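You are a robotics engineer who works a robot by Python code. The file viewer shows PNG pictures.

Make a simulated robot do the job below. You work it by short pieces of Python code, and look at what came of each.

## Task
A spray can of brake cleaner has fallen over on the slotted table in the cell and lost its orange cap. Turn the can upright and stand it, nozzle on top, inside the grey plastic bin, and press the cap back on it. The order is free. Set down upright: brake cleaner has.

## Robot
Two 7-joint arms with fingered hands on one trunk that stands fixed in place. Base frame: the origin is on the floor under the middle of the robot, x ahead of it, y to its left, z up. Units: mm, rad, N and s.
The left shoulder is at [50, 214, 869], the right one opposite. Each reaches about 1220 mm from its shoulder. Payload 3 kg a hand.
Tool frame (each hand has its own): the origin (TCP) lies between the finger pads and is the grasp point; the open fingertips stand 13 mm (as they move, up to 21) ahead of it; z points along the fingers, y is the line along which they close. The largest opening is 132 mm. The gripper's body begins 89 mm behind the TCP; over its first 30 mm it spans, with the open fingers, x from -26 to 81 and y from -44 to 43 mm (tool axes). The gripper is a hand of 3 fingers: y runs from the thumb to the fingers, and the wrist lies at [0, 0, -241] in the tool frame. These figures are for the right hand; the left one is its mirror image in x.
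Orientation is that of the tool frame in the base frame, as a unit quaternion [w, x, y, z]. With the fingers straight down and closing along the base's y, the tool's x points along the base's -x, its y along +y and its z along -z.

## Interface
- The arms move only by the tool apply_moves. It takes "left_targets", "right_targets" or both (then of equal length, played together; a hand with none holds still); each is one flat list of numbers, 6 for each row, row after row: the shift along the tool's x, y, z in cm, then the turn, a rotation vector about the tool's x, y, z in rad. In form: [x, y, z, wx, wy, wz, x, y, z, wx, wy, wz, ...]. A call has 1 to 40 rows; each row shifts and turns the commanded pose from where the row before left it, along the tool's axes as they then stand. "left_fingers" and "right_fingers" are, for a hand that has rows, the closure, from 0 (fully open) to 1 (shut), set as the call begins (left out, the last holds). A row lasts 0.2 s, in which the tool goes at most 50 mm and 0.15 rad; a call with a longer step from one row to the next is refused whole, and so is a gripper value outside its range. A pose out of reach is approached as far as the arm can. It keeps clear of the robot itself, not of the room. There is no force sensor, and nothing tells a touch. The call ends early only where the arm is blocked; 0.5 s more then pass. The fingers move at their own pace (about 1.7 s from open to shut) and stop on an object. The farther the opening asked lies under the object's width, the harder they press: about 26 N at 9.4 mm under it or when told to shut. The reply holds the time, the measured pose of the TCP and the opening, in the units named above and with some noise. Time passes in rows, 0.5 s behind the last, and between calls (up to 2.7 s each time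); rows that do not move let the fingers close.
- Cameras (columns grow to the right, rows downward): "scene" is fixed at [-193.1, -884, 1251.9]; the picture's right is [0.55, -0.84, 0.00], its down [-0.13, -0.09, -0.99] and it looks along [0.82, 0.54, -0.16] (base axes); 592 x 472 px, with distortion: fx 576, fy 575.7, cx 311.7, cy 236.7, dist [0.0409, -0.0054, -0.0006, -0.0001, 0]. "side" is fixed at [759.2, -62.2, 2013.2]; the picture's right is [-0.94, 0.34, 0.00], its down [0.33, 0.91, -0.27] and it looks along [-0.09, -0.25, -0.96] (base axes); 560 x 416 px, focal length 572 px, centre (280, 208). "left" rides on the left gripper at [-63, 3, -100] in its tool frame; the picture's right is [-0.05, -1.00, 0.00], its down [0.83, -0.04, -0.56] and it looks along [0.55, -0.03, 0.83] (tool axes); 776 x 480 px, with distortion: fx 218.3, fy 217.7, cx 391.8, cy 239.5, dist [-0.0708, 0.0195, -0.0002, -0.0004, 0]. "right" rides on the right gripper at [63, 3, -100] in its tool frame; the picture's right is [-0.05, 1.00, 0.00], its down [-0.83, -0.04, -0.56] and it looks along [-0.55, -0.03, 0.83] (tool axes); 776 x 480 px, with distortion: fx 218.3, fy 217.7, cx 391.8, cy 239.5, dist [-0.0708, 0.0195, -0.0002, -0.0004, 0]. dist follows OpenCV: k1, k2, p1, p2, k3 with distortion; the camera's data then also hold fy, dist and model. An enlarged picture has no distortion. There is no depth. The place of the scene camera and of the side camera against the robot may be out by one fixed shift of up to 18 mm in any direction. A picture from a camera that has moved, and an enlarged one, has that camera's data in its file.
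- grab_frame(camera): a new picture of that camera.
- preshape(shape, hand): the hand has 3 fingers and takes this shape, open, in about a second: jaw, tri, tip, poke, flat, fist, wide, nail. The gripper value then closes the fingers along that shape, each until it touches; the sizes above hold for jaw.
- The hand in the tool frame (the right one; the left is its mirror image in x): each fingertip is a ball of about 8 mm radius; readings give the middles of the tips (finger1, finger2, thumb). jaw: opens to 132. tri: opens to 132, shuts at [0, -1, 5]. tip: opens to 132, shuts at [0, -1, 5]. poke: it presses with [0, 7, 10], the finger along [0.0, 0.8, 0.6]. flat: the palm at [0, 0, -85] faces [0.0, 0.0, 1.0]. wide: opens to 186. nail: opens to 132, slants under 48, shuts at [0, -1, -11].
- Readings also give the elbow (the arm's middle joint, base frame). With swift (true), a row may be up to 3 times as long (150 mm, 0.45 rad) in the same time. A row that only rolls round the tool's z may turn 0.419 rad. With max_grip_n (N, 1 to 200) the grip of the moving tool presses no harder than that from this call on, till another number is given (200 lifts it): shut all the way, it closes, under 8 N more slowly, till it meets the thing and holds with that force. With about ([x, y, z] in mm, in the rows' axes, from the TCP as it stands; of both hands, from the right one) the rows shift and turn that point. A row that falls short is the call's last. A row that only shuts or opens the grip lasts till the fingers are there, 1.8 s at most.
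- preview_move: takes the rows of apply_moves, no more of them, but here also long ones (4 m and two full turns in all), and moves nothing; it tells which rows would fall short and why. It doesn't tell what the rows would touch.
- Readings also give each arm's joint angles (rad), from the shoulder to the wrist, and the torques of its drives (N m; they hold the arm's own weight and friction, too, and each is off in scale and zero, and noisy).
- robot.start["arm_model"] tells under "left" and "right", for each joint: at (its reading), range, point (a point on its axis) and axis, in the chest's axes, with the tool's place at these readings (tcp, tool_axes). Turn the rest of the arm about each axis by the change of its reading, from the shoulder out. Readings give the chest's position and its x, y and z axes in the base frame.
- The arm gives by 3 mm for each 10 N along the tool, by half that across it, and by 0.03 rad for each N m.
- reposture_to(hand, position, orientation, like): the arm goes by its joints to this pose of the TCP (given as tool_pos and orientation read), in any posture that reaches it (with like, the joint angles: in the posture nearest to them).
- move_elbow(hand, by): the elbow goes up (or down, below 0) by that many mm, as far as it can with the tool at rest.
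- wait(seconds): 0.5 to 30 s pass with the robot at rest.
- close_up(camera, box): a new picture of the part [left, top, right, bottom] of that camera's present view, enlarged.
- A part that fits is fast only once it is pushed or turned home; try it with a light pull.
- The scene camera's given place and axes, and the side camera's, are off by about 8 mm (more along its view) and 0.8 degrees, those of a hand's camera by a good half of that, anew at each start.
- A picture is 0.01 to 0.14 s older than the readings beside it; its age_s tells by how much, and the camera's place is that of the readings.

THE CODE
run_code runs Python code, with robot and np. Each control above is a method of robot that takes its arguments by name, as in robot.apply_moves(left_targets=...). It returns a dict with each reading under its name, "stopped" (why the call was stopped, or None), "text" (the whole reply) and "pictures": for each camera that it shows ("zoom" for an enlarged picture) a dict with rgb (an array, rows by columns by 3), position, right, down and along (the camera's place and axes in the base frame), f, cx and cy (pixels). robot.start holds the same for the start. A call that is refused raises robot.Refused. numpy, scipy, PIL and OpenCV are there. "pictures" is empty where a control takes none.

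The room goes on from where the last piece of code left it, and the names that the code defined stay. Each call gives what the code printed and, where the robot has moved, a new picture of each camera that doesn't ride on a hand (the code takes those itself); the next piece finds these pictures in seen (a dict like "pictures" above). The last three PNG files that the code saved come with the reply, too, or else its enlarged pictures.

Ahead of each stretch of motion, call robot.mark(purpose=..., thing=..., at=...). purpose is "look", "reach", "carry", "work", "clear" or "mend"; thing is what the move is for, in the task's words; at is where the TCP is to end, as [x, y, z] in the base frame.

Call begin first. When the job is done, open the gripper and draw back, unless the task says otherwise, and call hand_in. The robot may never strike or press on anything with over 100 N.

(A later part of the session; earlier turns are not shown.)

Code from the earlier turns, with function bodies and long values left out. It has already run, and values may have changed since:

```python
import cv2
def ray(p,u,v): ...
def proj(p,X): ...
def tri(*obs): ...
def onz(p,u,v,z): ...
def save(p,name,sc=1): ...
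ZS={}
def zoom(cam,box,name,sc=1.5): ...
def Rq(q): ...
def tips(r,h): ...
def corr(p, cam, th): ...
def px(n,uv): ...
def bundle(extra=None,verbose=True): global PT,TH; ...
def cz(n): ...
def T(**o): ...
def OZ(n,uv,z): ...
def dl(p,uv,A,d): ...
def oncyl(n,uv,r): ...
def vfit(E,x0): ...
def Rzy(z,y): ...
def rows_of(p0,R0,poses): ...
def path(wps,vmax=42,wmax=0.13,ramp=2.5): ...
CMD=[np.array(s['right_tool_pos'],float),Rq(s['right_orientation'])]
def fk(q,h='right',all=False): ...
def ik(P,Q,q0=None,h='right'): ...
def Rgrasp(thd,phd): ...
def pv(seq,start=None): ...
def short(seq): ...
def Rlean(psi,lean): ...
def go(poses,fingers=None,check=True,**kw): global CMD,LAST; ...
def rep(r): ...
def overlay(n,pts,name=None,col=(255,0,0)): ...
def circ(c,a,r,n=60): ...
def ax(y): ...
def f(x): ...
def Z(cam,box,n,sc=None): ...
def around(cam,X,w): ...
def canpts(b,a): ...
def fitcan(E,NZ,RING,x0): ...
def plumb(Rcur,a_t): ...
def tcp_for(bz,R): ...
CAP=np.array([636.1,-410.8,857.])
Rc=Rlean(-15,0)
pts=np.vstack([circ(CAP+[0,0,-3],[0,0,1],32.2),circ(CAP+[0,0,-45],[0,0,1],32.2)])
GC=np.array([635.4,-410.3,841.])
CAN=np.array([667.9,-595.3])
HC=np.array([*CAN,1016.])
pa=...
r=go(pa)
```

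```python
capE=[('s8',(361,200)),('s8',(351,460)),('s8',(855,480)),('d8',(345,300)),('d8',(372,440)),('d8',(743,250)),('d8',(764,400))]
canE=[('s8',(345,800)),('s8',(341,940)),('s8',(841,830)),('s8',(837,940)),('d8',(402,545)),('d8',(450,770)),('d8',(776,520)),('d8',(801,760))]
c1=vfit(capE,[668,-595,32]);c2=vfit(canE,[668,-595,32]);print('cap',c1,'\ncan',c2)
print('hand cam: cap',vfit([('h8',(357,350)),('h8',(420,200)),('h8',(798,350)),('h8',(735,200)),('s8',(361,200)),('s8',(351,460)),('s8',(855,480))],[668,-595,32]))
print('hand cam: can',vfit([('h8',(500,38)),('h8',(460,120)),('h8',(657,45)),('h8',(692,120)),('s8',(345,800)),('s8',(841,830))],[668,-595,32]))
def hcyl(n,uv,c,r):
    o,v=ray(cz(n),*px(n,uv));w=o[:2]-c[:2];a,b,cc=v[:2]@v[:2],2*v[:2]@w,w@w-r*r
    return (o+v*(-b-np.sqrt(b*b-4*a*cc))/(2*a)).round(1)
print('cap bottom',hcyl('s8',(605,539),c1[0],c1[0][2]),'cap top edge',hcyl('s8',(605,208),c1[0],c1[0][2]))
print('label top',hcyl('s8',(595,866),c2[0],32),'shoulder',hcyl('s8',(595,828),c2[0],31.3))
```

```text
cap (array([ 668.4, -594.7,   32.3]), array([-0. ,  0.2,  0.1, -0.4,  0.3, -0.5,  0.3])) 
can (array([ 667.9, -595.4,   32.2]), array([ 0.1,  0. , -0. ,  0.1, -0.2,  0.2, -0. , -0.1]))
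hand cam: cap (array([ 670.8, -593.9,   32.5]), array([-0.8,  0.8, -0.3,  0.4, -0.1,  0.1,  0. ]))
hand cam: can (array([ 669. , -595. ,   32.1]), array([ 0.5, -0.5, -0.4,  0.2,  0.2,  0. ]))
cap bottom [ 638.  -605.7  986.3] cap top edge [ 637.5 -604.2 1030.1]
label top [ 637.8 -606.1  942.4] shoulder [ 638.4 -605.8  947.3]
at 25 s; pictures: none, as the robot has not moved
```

```python
robot.mark(purpose='work',thing='orange cap',at=[667.,-595.,970.])
XY=np.array([667.5,-595.2])
r=go(path([tuple(CMD),(np.array([*XY,979.]),Rc)],vmax=14,ramp=1.5))
Z('side',around('side',[668,-595,980],45),'d9')
Z('scene',around('scene',[668,-595,965],50),'s9')
```

```text
t 26.7 stopped None pos [668.2, -594.0, 979.4] err [0.7 1.2 0.4] [-0.002  0.    -0.003] open 56.6
 tips [[12.5, 35.2, 5.2], [-11.6, 35.5, 4.6], [-0.1, -38.8, 4.0]] 
 q [0.511, 0.337, 0.024, 0.096, -0.03, 0.583, -1.864] 
 tq [0.14, -15.68, 0.07, -7.42, -0.03, 0.22, 0.03] elbow [455.3, -463.0, 1287.3]
at 27 s; pictures: scene, side, d9.png, s9.png
```

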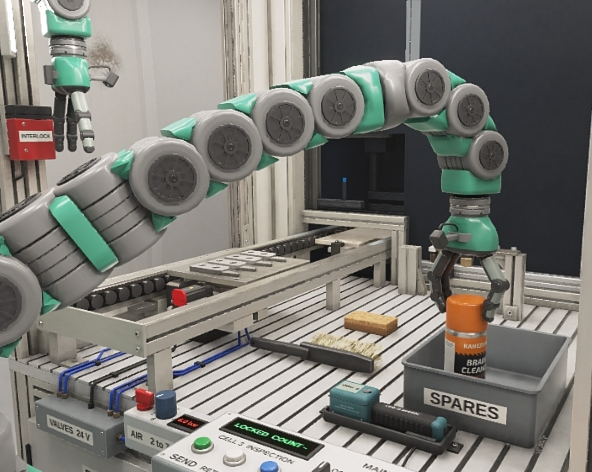

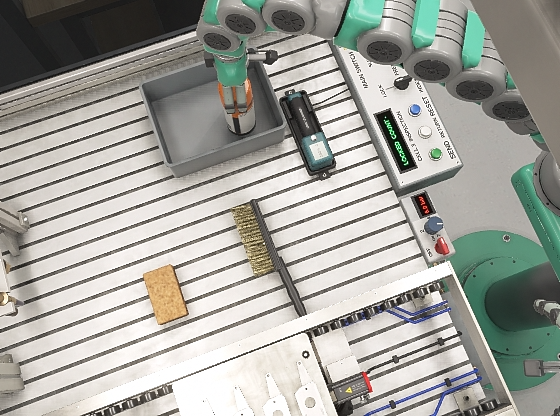

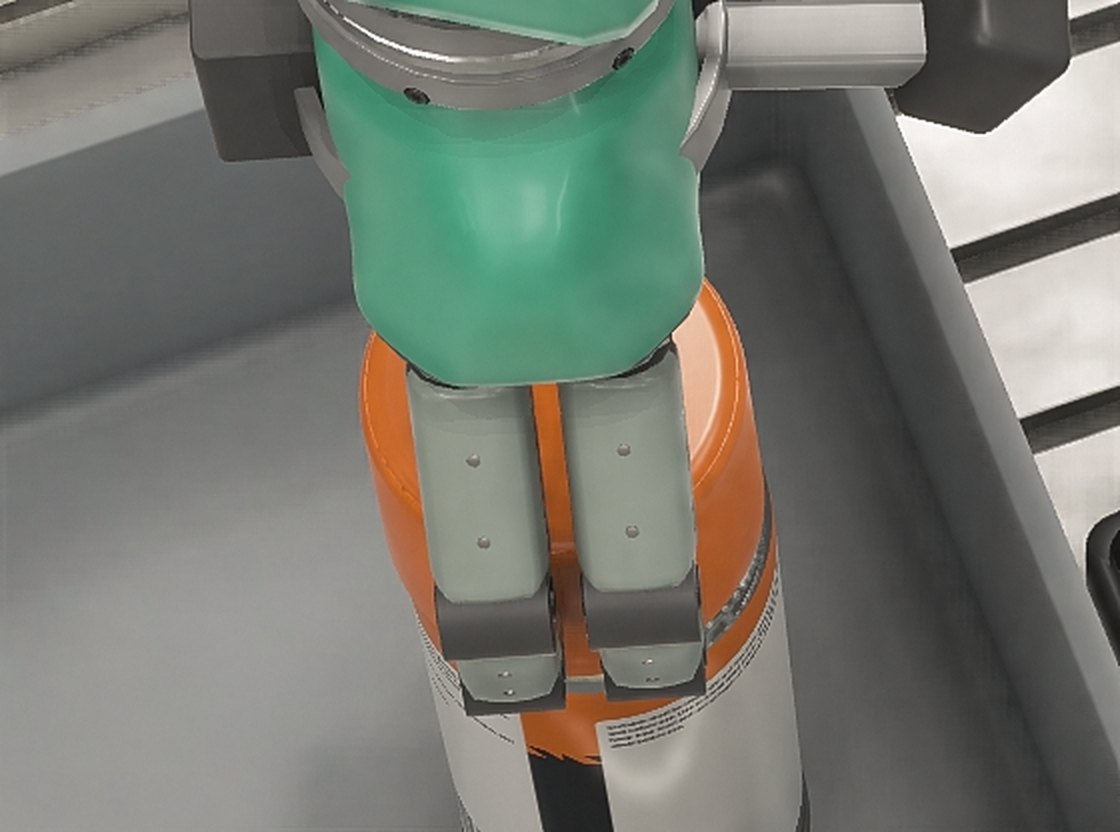

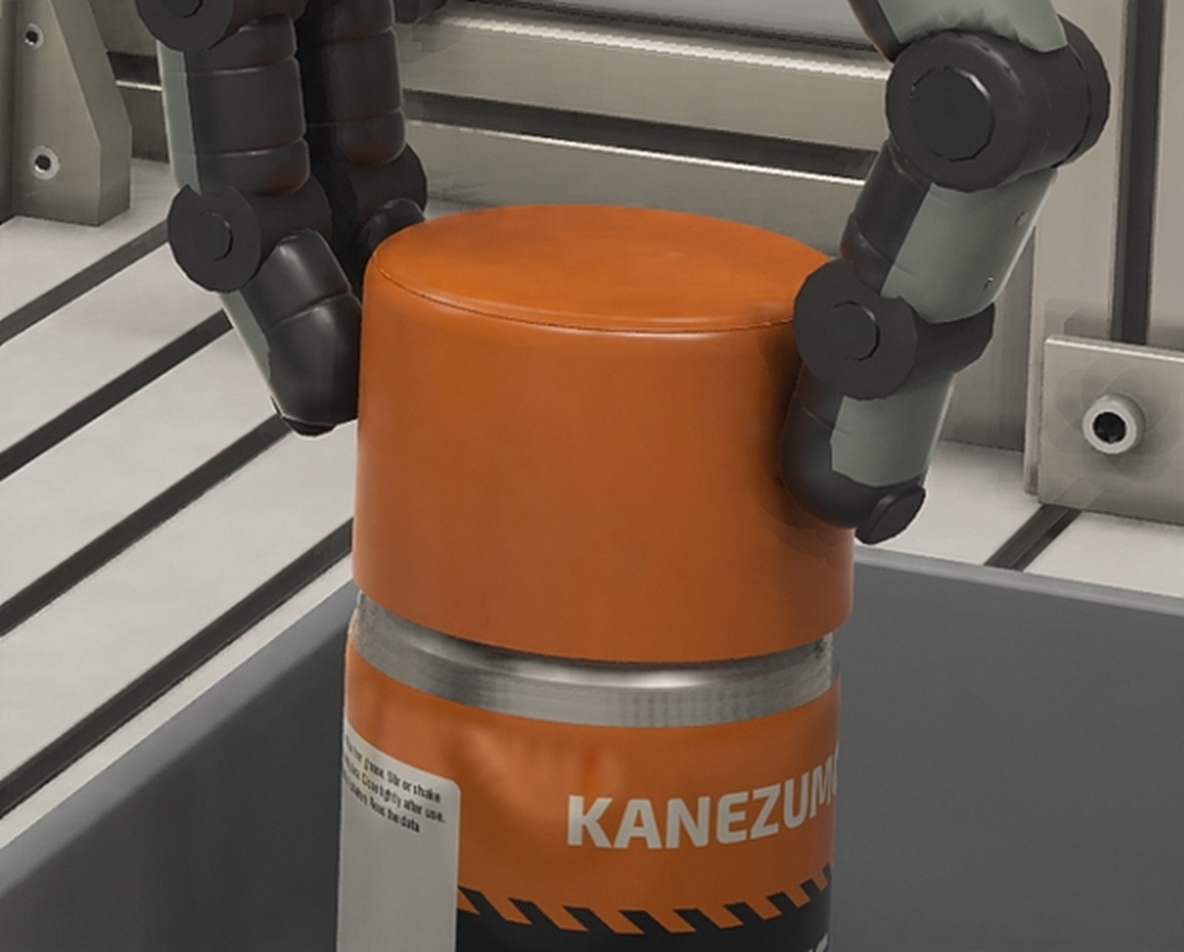

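```python
c1=vfit([('s9',(361,320)),('s9',(352,570)),('s9',(853,600)),('d9',(360,410)),('d9',(386,540)),('d9',(747,360)),('d9',(765,490))],[668,-595,32])
c2=vfit([('s9',(346,660)),('s9',(336,940)),('s9',(841,690)),('s9',(831,940)),('d9',(420,640)),('d9',(450,770)),('d9',(777,530)),('d9',(801,760))],[668,-595,32]);print(c1,c2)
off=c2[0][:2]-c1[0][:2];print(off)
XY=XY+np.clip(off,-1.5,1.5)
r=go([(np.array([*XY,z]),Rc) for z in (977.5,975,972,969,967)],check=False)
Z('scene',around('scene',[668,-595,965],50),'s10')
Z('right',[250,130,530,330],'h10')
```

```text
(array([ 669.7, -595.6,   32.4]), array([ 0. ,  0.1,  0.1, -0.4,  0.2, -0.4,  0.3])) (array([ 668. , -595.3,   32.3]), array([-0.1,  0. , -0.1,  0. ,  0.1, -0. ,  0.1,  0. ]))
[-1.7  0.3]
t 27.8 stopped None pos [667.6, -595.1, 973.1] err [ 1.6 -0.2  6.1] [-0.003 -0.004 -0.005] open 56.6
 tips [[12.1, 33.6, 5.3], [-11.6, 35.5, 4.6], [-0.1, -38.8, 4.0]] 
 q [0.511, 0.332, 0.026, 0.106, -0.03, 0.571, -1.866] 
 tq [0.17, 8.25, 0.49, 22.62, -0.14, 1.74, 0.08] elbow [451.0, -462.9, 1288.9]
at 28 s; pictures: scene, side, s10.png, h10.png
```

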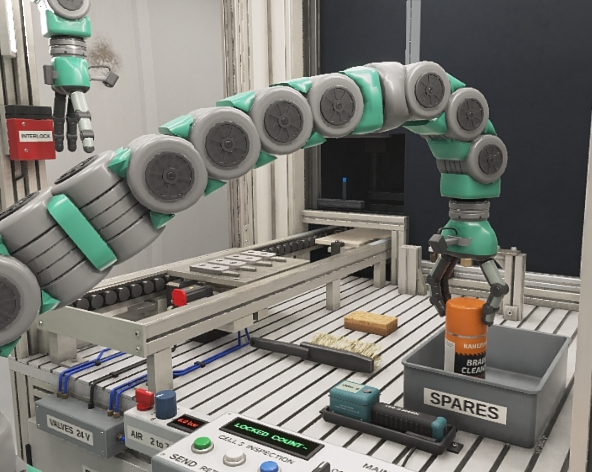

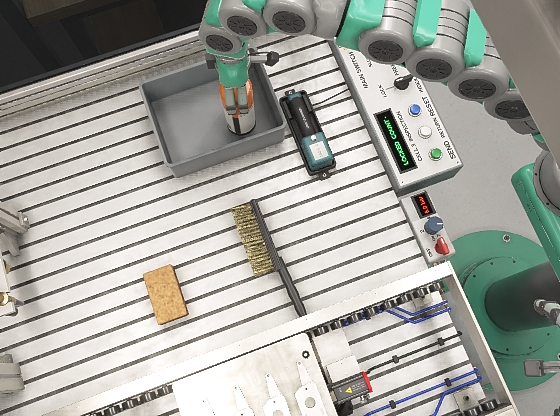

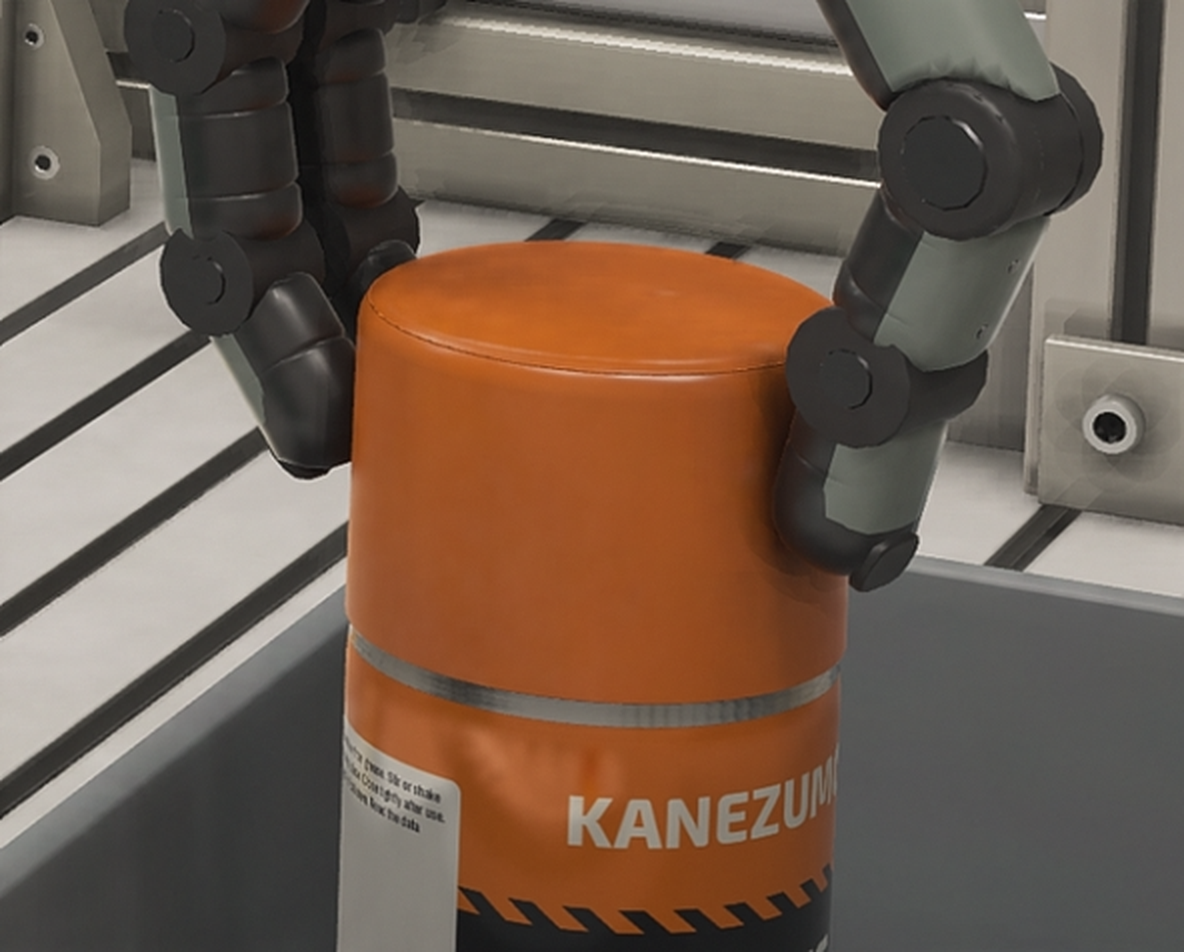

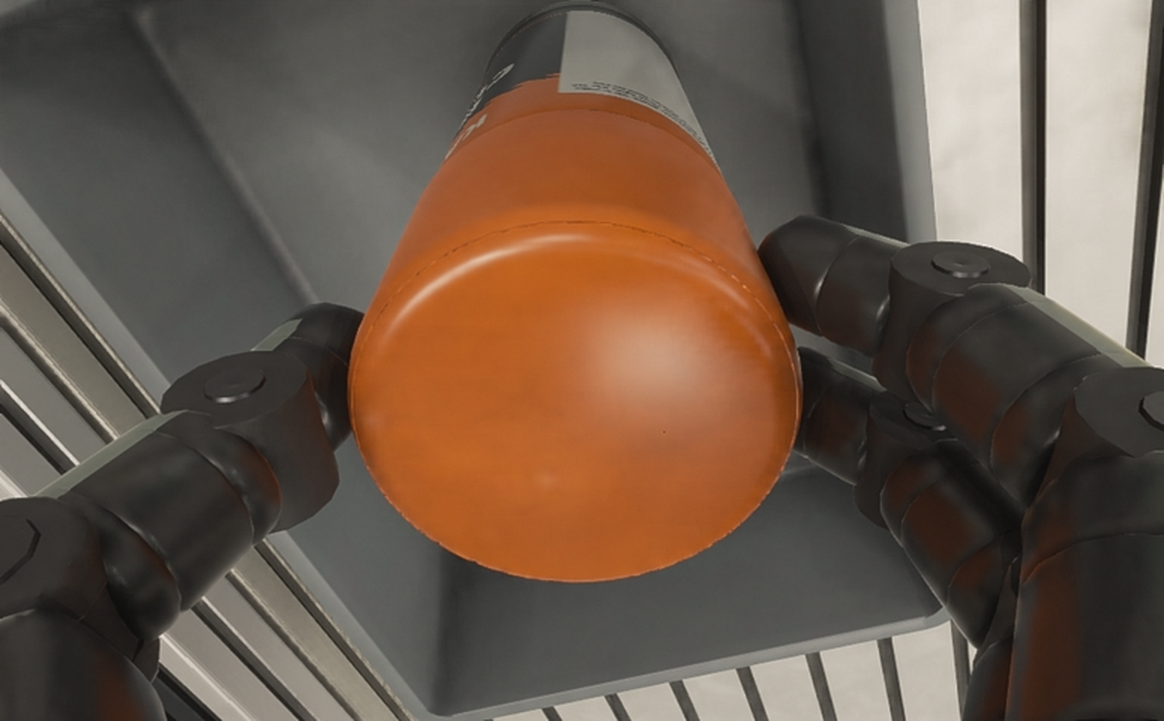

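```python
r=go([(np.array([*XY,z]),Rc) for z in (965,963,962)],check=False)
Z('scene',around('scene',[668,-595,965],50),'s11')
Z('right',[250,130,530,330],'h11')
```

```text
t 28.5 stopped None pos [667.2, -594.2, 972.0] err [ 1.2  0.7 10. ] [-0.005 -0.007 -0.003] open 56.6
 tips [[12.1, 33.6, 5.3], [-11.6, 35.5, 4.6], [-0.1, -38.8, 4.0]] 
 q [0.511, 0.332, 0.026, 0.11, -0.03, 0.567, -1.866] 
 tq [0.14, 22.21, 0.51, 40.46, -0.19, 2.03, 0.1] elbow [454.3, -461.4, 1287.6]
at 29 s; pictures: scene, side, s11.png, h11.png
```

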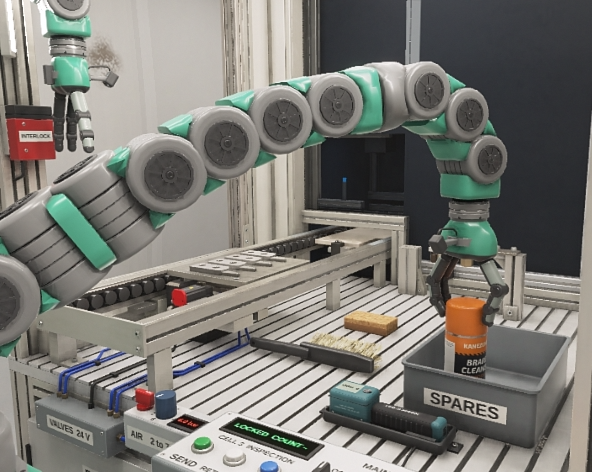

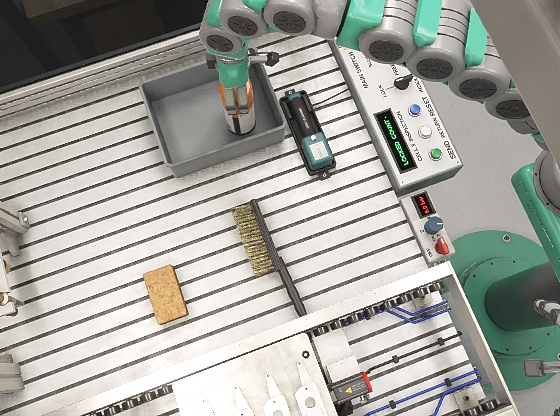

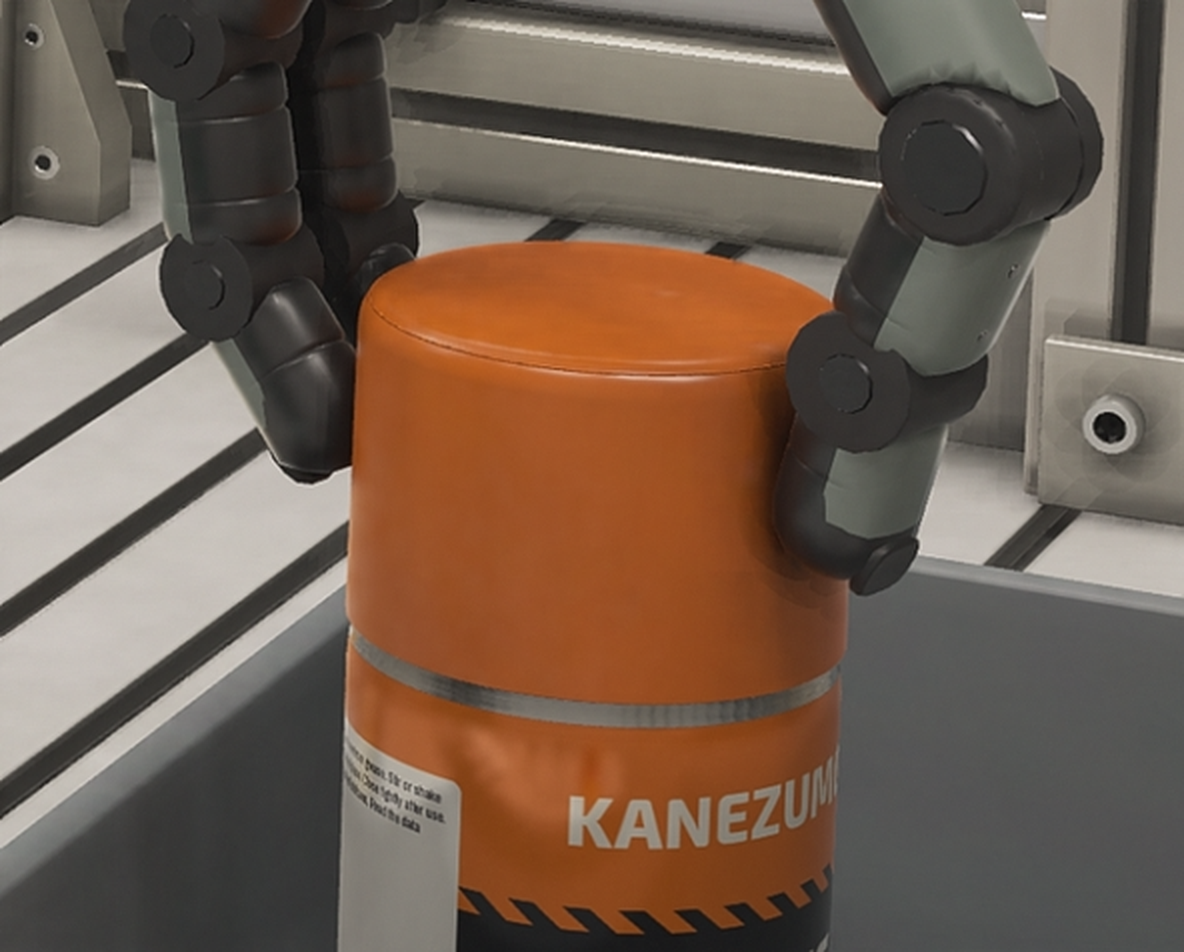

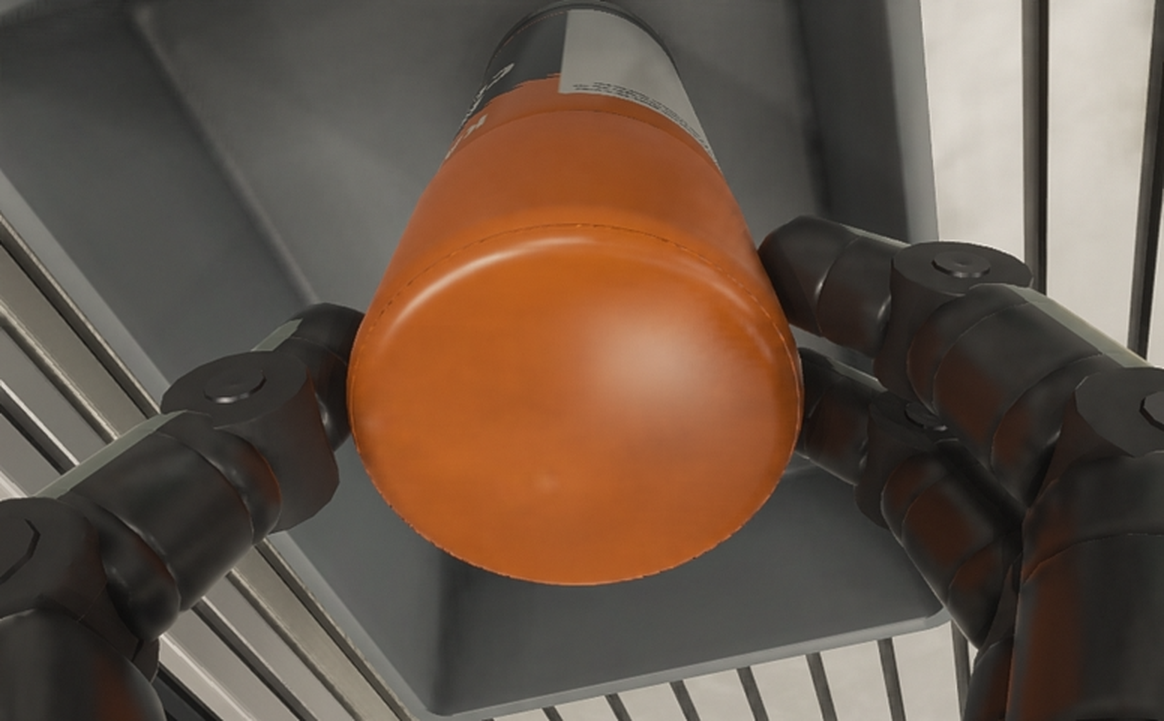

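```python
XY=np.array([666.8,-595.0])
robot.mark(purpose='work',thing='orange cap',at=[667.,-595.,978.])
r=go([(np.array([*XY,z]),Rc) for z in (967,972,975.5,978)],check=False)
Z('scene',around('scene',[668,-595,965],50),'s12')
```

```text
t 29.7 stopped None pos [667.4, -593.7, 975.8] err [ 0.6  1.3 -2.2] [-0.002 -0.002 -0.003] open 56.6
 tips [[12.5, 35.3, 4.9], [-11.6, 35.5, 4.6], [-0.1, -38.8, 4.0]] 
 q [0.511, 0.333, 0.026, 0.101, -0.03, 0.578, -1.866] 
 tq [0.19, -19.44, -0.05, -11.59, -0.07, -0.46, 0.09] elbow [455.5, -459.8, 1289.9]
at 30 s; pictures: scene, side, s12.png
```

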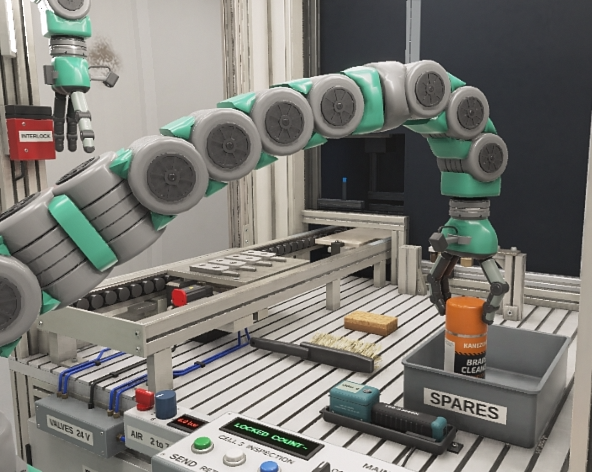

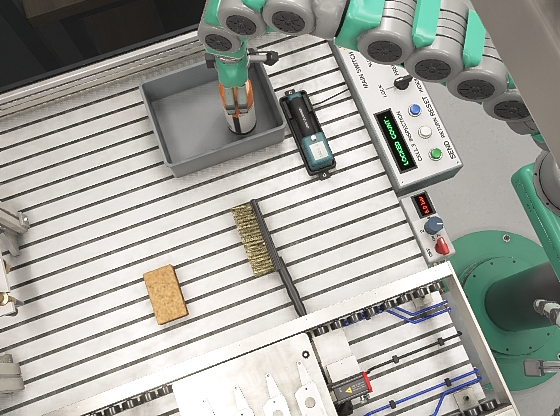

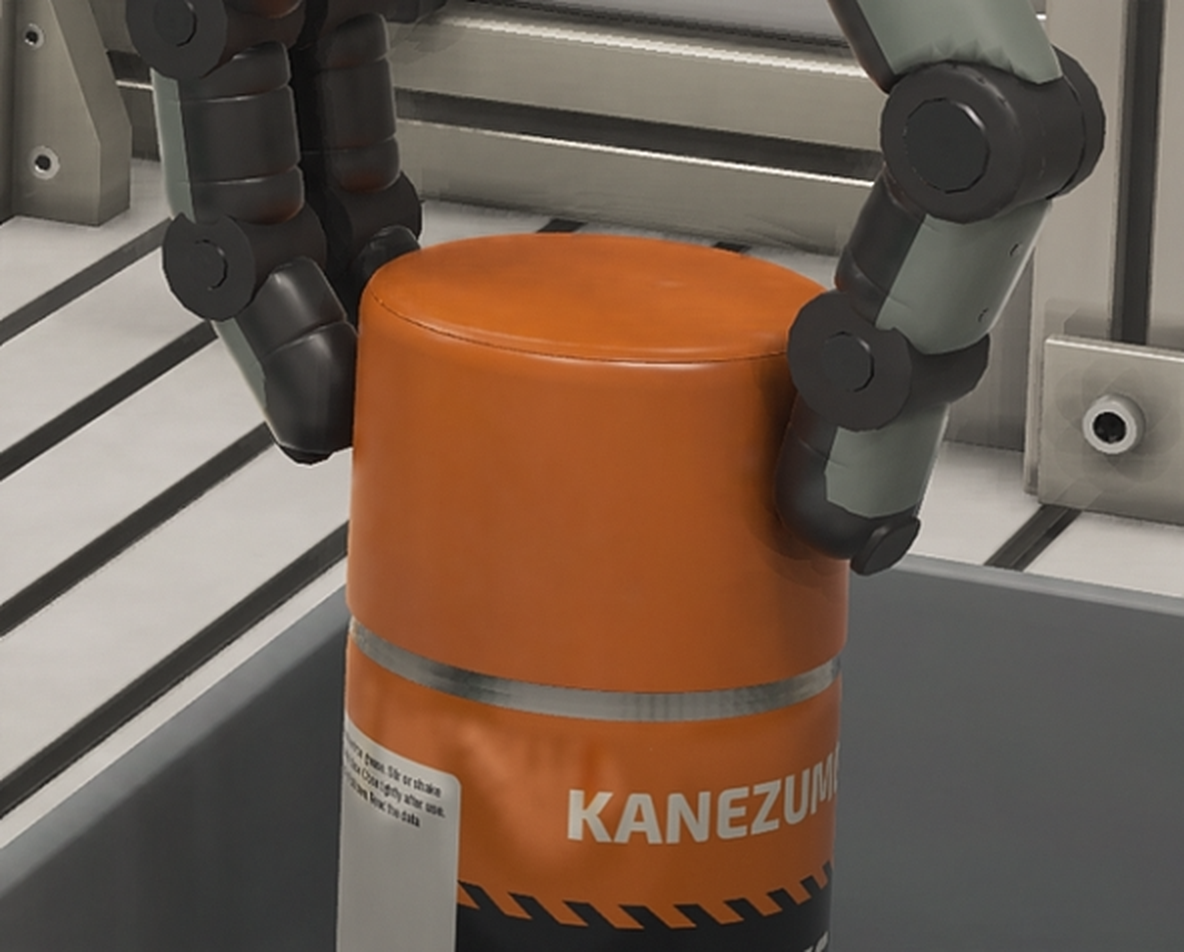

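```python
robot.mark(purpose='work',thing='orange cap',at=[667.,-595.,972.])
r=go([(np.array([*XY,z]),Rc) for z in (975,972,970)],check=False)
END=np.array([540,-470,1130.])
robot.mark(purpose='clear',thing='orange cap',at=[float(v) for v in END])
r=go([tuple(CMD)],0.28,check=False)
Z('scene',around('scene',[668,-595,965],50),'s13')
p=CMD[0].copy()
pa=path([tuple(CMD),(p+[0,0,30],Rc),(p+[-4,4,62],Rc),(END,Rlean(-15,8))],vmax=36,ramp=2)
print([q.round().tolist() for q,_ in pa])
print(robot.preview_move(right_targets=rows_of(*CMD,pa))['text'])
```

```text
t 30.5 stopped None pos [667.4, -595.7, 974.8] err [ 0.6 -0.7  4.8] [-0.002 -0.002 -0.003] open 56.6
 tips [[12.5, 35.3, 4.9], [-11.6, 35.5, 4.6], [-0.1, -38.8, 4.0]] 
 q [0.511, 0.333, 0.026, 0.103, -0.03, 0.574, -1.868] 
 tq [0.11, -1.13, 0.17, 9.6, 0.02, -1.13, 0.03] elbow [456.1, -463.0, 1288.7]
t 35.7 stopped None pos [667.2, -594.7, 969.2] err [ 0.4  0.3 -0.8] [-0.002 -0.002 -0.003] open 90.8
 tips [[11.5, 55.2, 4.9], [-12.1, 54.6, 4.3], [0.5, -56.0, 4.0]] 
 q [0.511, 0.333, 0.026, 0.106, -0.03, 0.571, -1.866] 
 tq [0.18, -15.69, -0.08, -6.12, 0.05, 0.05, 0.03] elbow [457.2, -461.1, 1283.6]
[[667.0, -595.0, 979.0], [667.0, -595.0, 1004.0], [661.0, -590.0, 1037.0], [649.0, -577.0, 1066.0], [631.0, -560.0, 1089.0], [610.0, -539.0, 1107.0], [588.0, -517.0, 1119.0], [564.0, -494.0, 1126.0], [546.0, -476.0, 1129.0], [540.0, -470.0, 1130.0]]
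every row is in reach
right fingertips at the last pose, as now bent (base frame): [[544.0, -413.0, 1123.0], [567.0, -420.0, 1126.0], [527.0, -524.0, 1126.0]]
at 36 s; pictures: scene, side, s13.png
```

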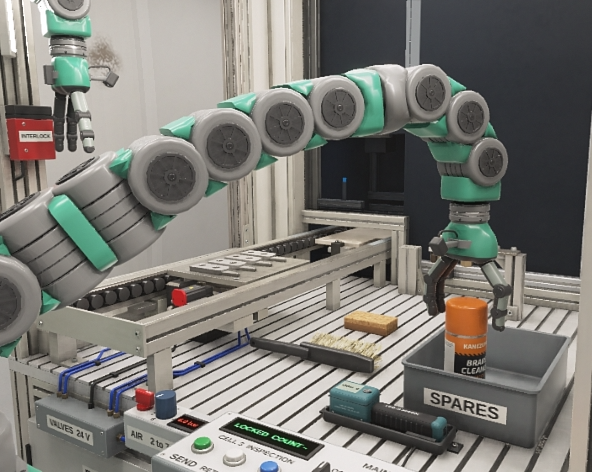

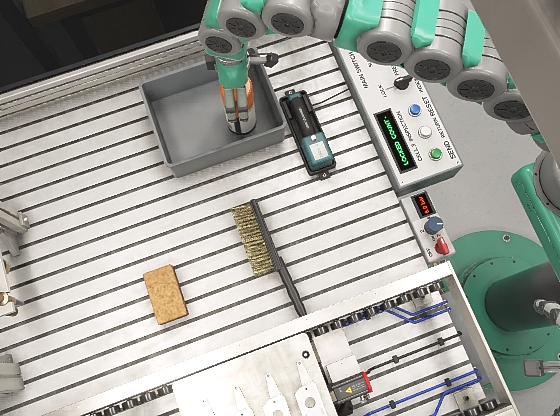

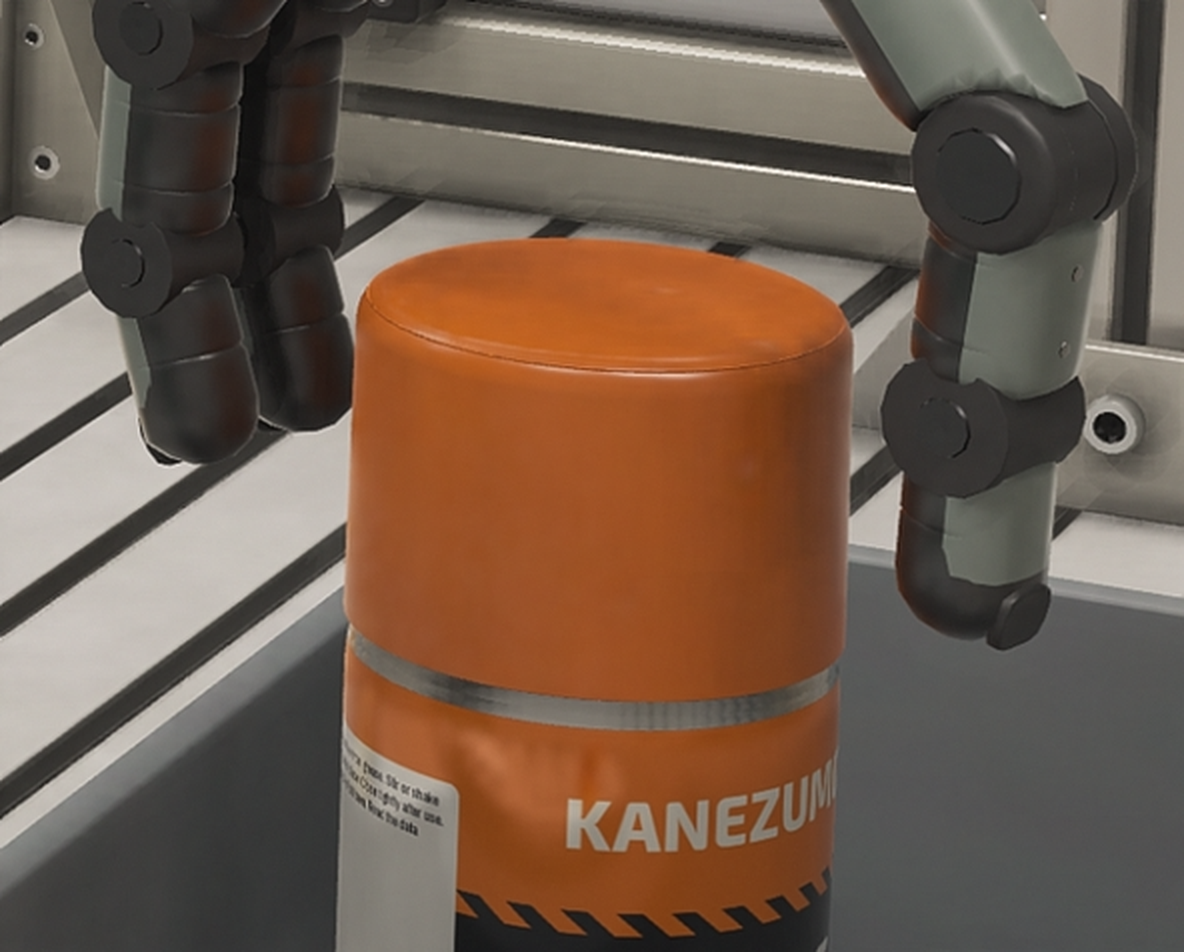

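```python
import os
print(sorted(os.listdir('.')))
def g(n): return cv2.cvtColor(np.array(ZS[n]['rgb'],np.uint8),cv2.COLOR_RGB2GRAY).astype(np.float32)
def reg(a,b,box,mode=cv2.MOTION_AFFINE):
    x0,y0,x1,y1=[v//2 for v in box];W=np.array([[1,0,x0],[0,1,y0]],np.float32)
    cc,W=cv2.findTransformECC(g(a)[y0:y1,x0:x1],g(b),W,mode,(3,300,1e-7),None,3)
    c=np.array([(x1-x0)/2,(y1-y0)/2,1]);return round(cc,3),((W@c-[x0,y0]-c[:2])*2).round(1),W[:,:2].round(4).tolist()
for n in ('s10','s11','s12','s13'):
    print(n,'label',reg('s9',n,(350,770,825,935)),'bg',reg('s9',n,(1040,600,1170,700),cv2.MOTION_TRANSLATION)[1] if 0 else '')
Z('side',around('side',[668,-595,930],45),'d13')
Z('right',[300,90,480,210],'h13')
```

```text
['.link', '.mark', '.new', '.shown', 'H1.png', 'L0.png', 'R0.png', 'd1.png', 'd2.png', 'd3.png', 'd4.png', 'd6.png', 'd8.png', 'd9.png', 'da.png', 'db.png', 'dcan.png', 'dcap.png', 'h1.png', 'h10.png', 'h11.png', 'h2.png', 'h3.png', 'h4.png', 'h5.png', 'h6.png', 'h7.png', 'h8.png', 'la.png', 'now.json', 'pics', 'printed.txt', 'ra.png', 'rb.png', 'rcan.png', 'rcap.png', 's10.png', 's11.png', 's12.png', 's13.png', 's2.png', 's3.png', 's4.png', 's5.png', 's6.png', 's7.png', 's8.png', 's9.png', 'sa.png', 'sb.png', 'sc.png', 'scan.png', 'scap.png', 'sd.png']
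s10 label (0.999, array([0.2, 0.3]), [[0.9997000098228455, -0.0005000000237487257], [-9.999999747378752e-05, 0.9984999895095825]]) bg 
s11 label (0.997, array([0.7, 0.6]), [[0.9998000264167786, -0.00039999998989515007], [-9.999999747378752e-05, 0.9991999864578247]]) bg 
s12 label (0.984, array([ 0.3, -4.8]), [[1.0009000301361084, -0.002300000051036477], [0.0024999999441206455, 0.9976000189781189]]) bg 
s13 label (0.998, array([-1.2,  3.5]), [[1.0011999607086182, -0.0010999999940395355], [0.0005000000237487257, 1.0002000331878662]]) bg
at 36 s; pictures: d13.png, h13.png
```

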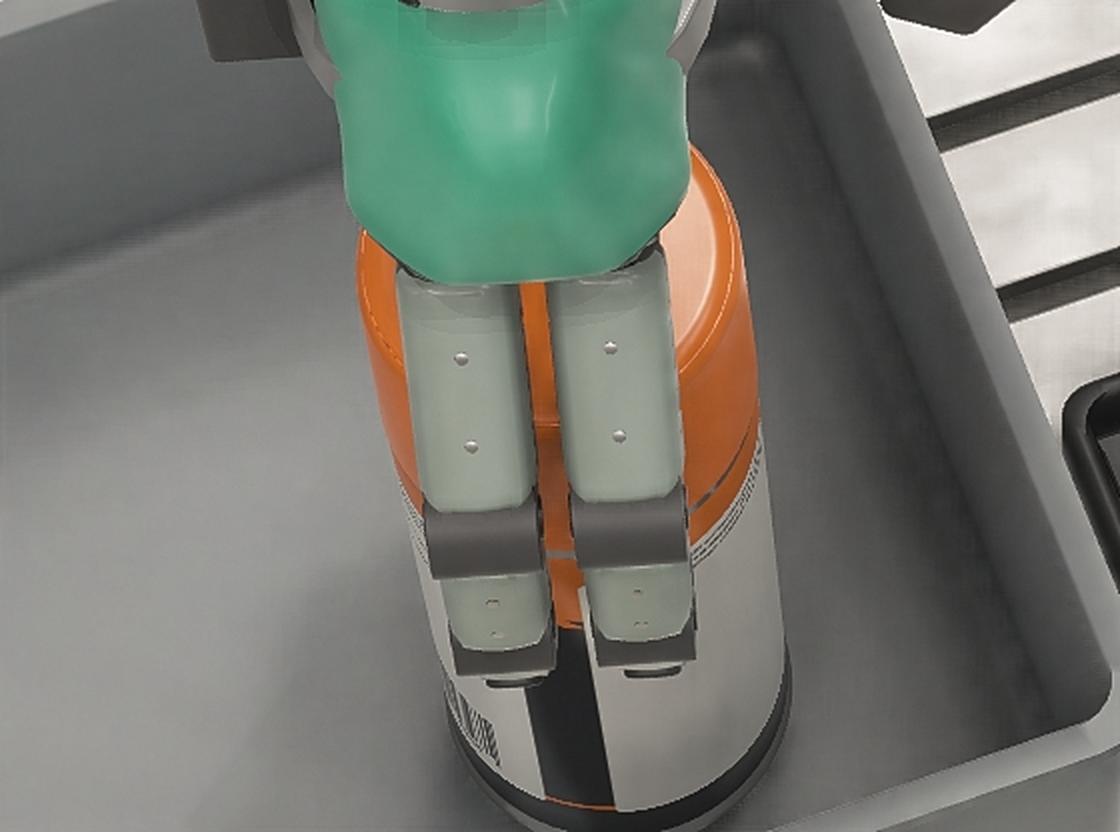

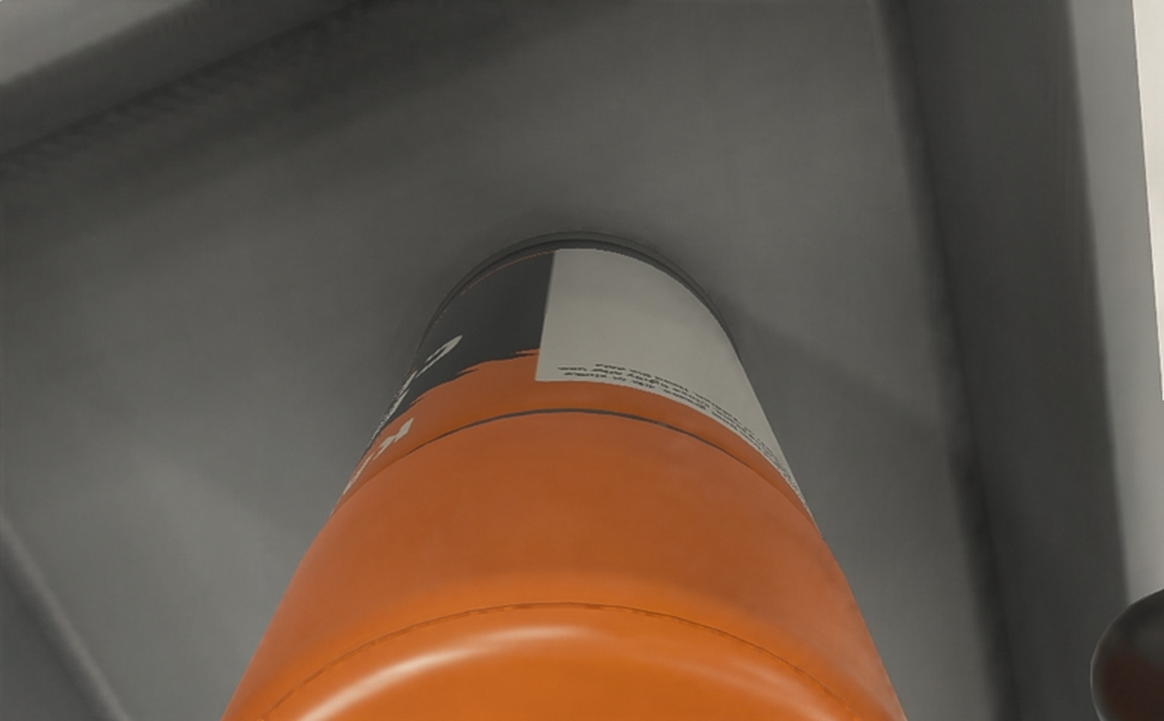

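```python
robot.mark(purpose='clear',thing='spray can of brake cleaner',at=[float(v) for v in END])
r=go(pa,0.0)
Z('scene',[270,270,590,472],'sf')
Z('side',[120,30,400,360],'df')
```

```text
t 38.2 stopped None pos [539.3, -469.2, 1128.7] err [-0.7  0.8 -1.3] [-0.004 -0.001 -0.004] open 131.5
 tips [[12.6, 73.7, 4.7], [-12.4, 74.8, 5.4], [0.0, -74.5, 3.4]] 
 q [0.532, 0.099, -0.023, 0.307, 0.077, 0.492, -1.824] 
 tq [0.24, -11.27, 0.82, -5.18, 0.01, -0.38, 0.05] elbow [283.5, -336.0, 1455.1]
at 38 s; pictures: scene, side, sf.png, df.png
```

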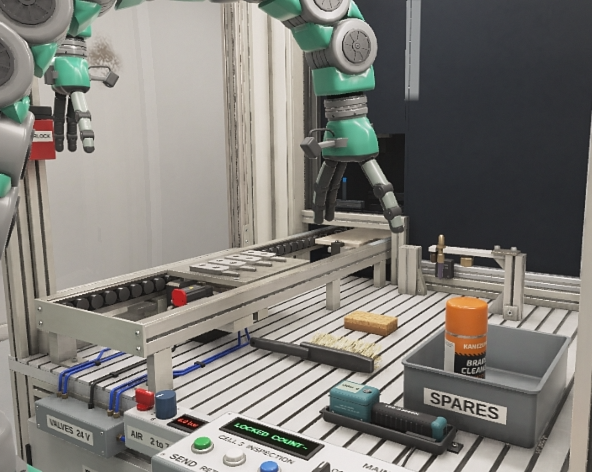

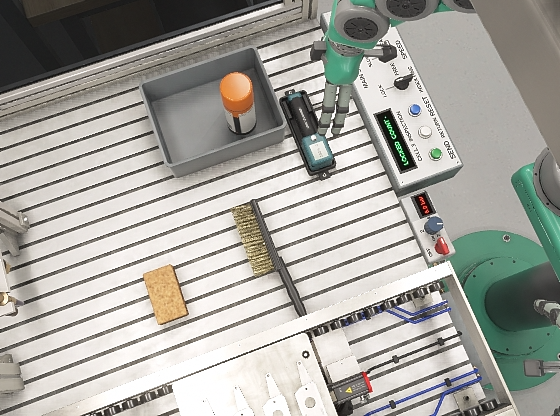

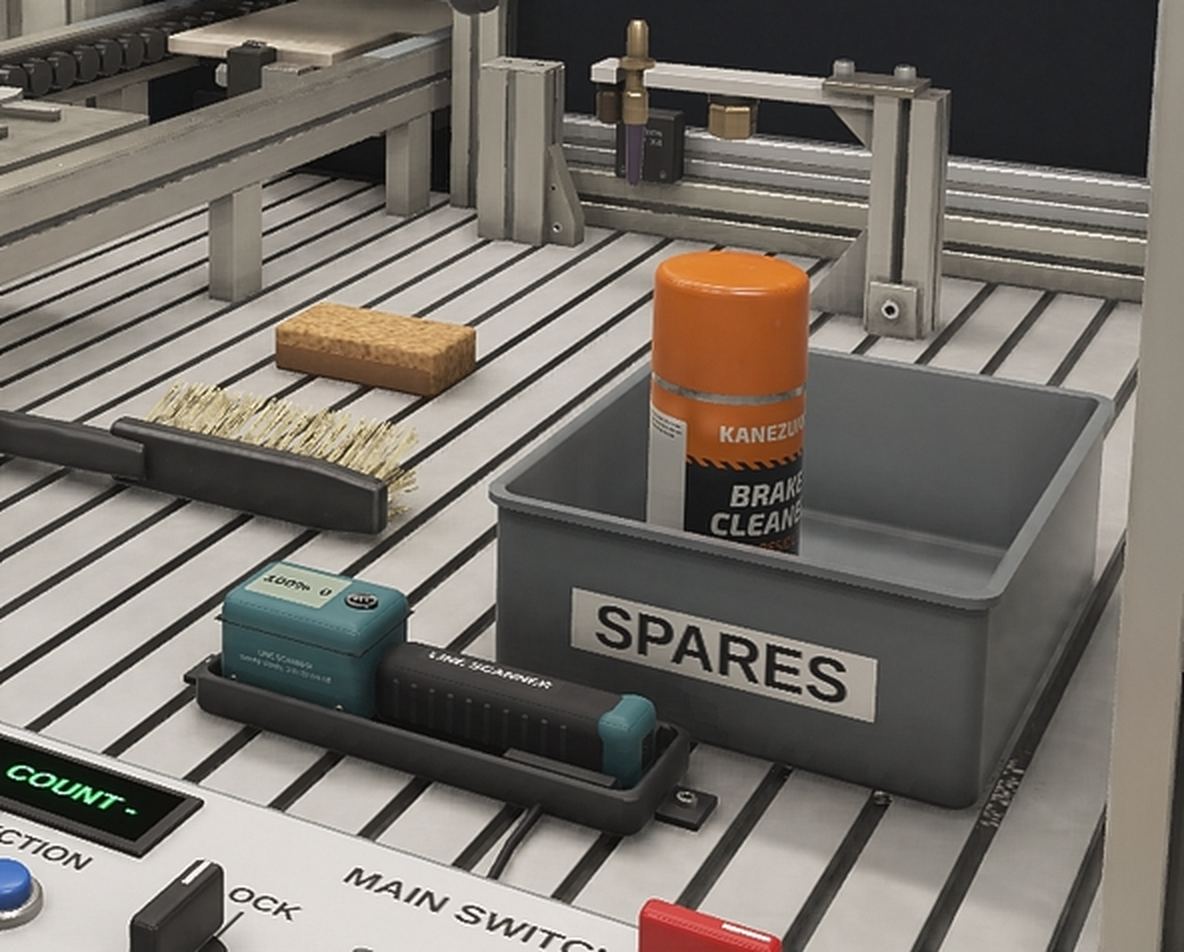

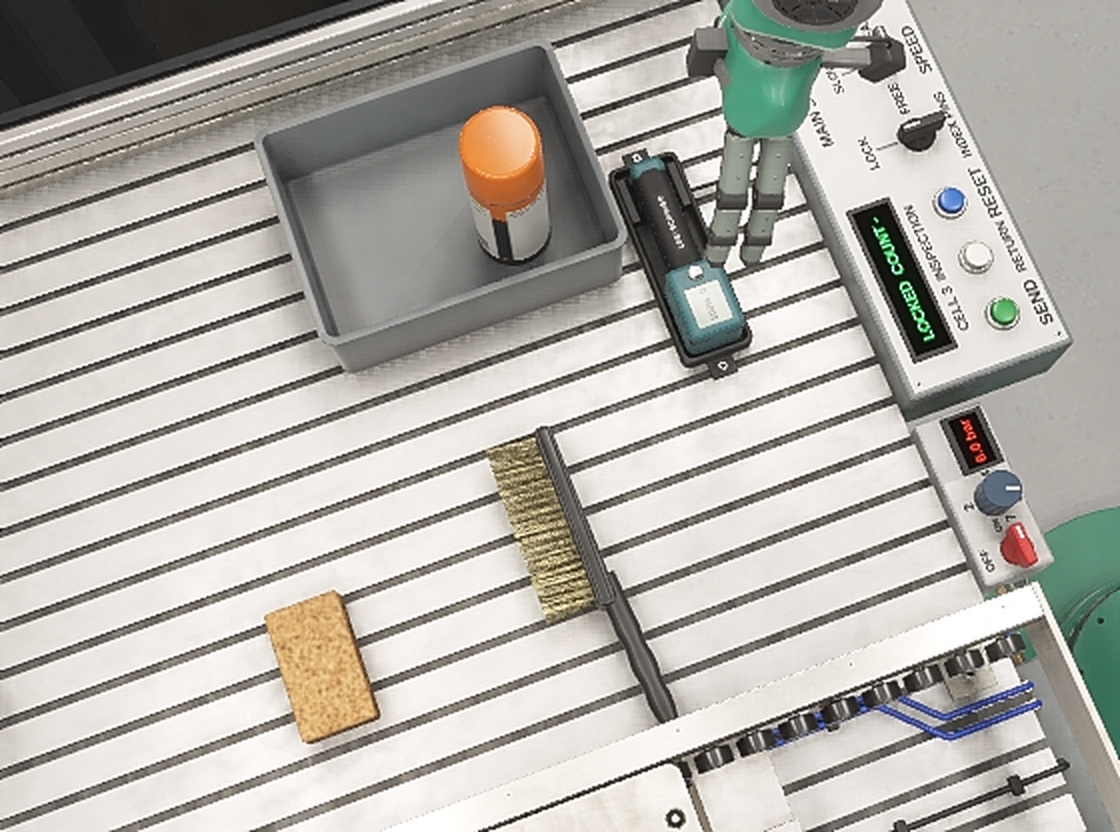

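Request:
hand_in()

```text
Handed in.
```

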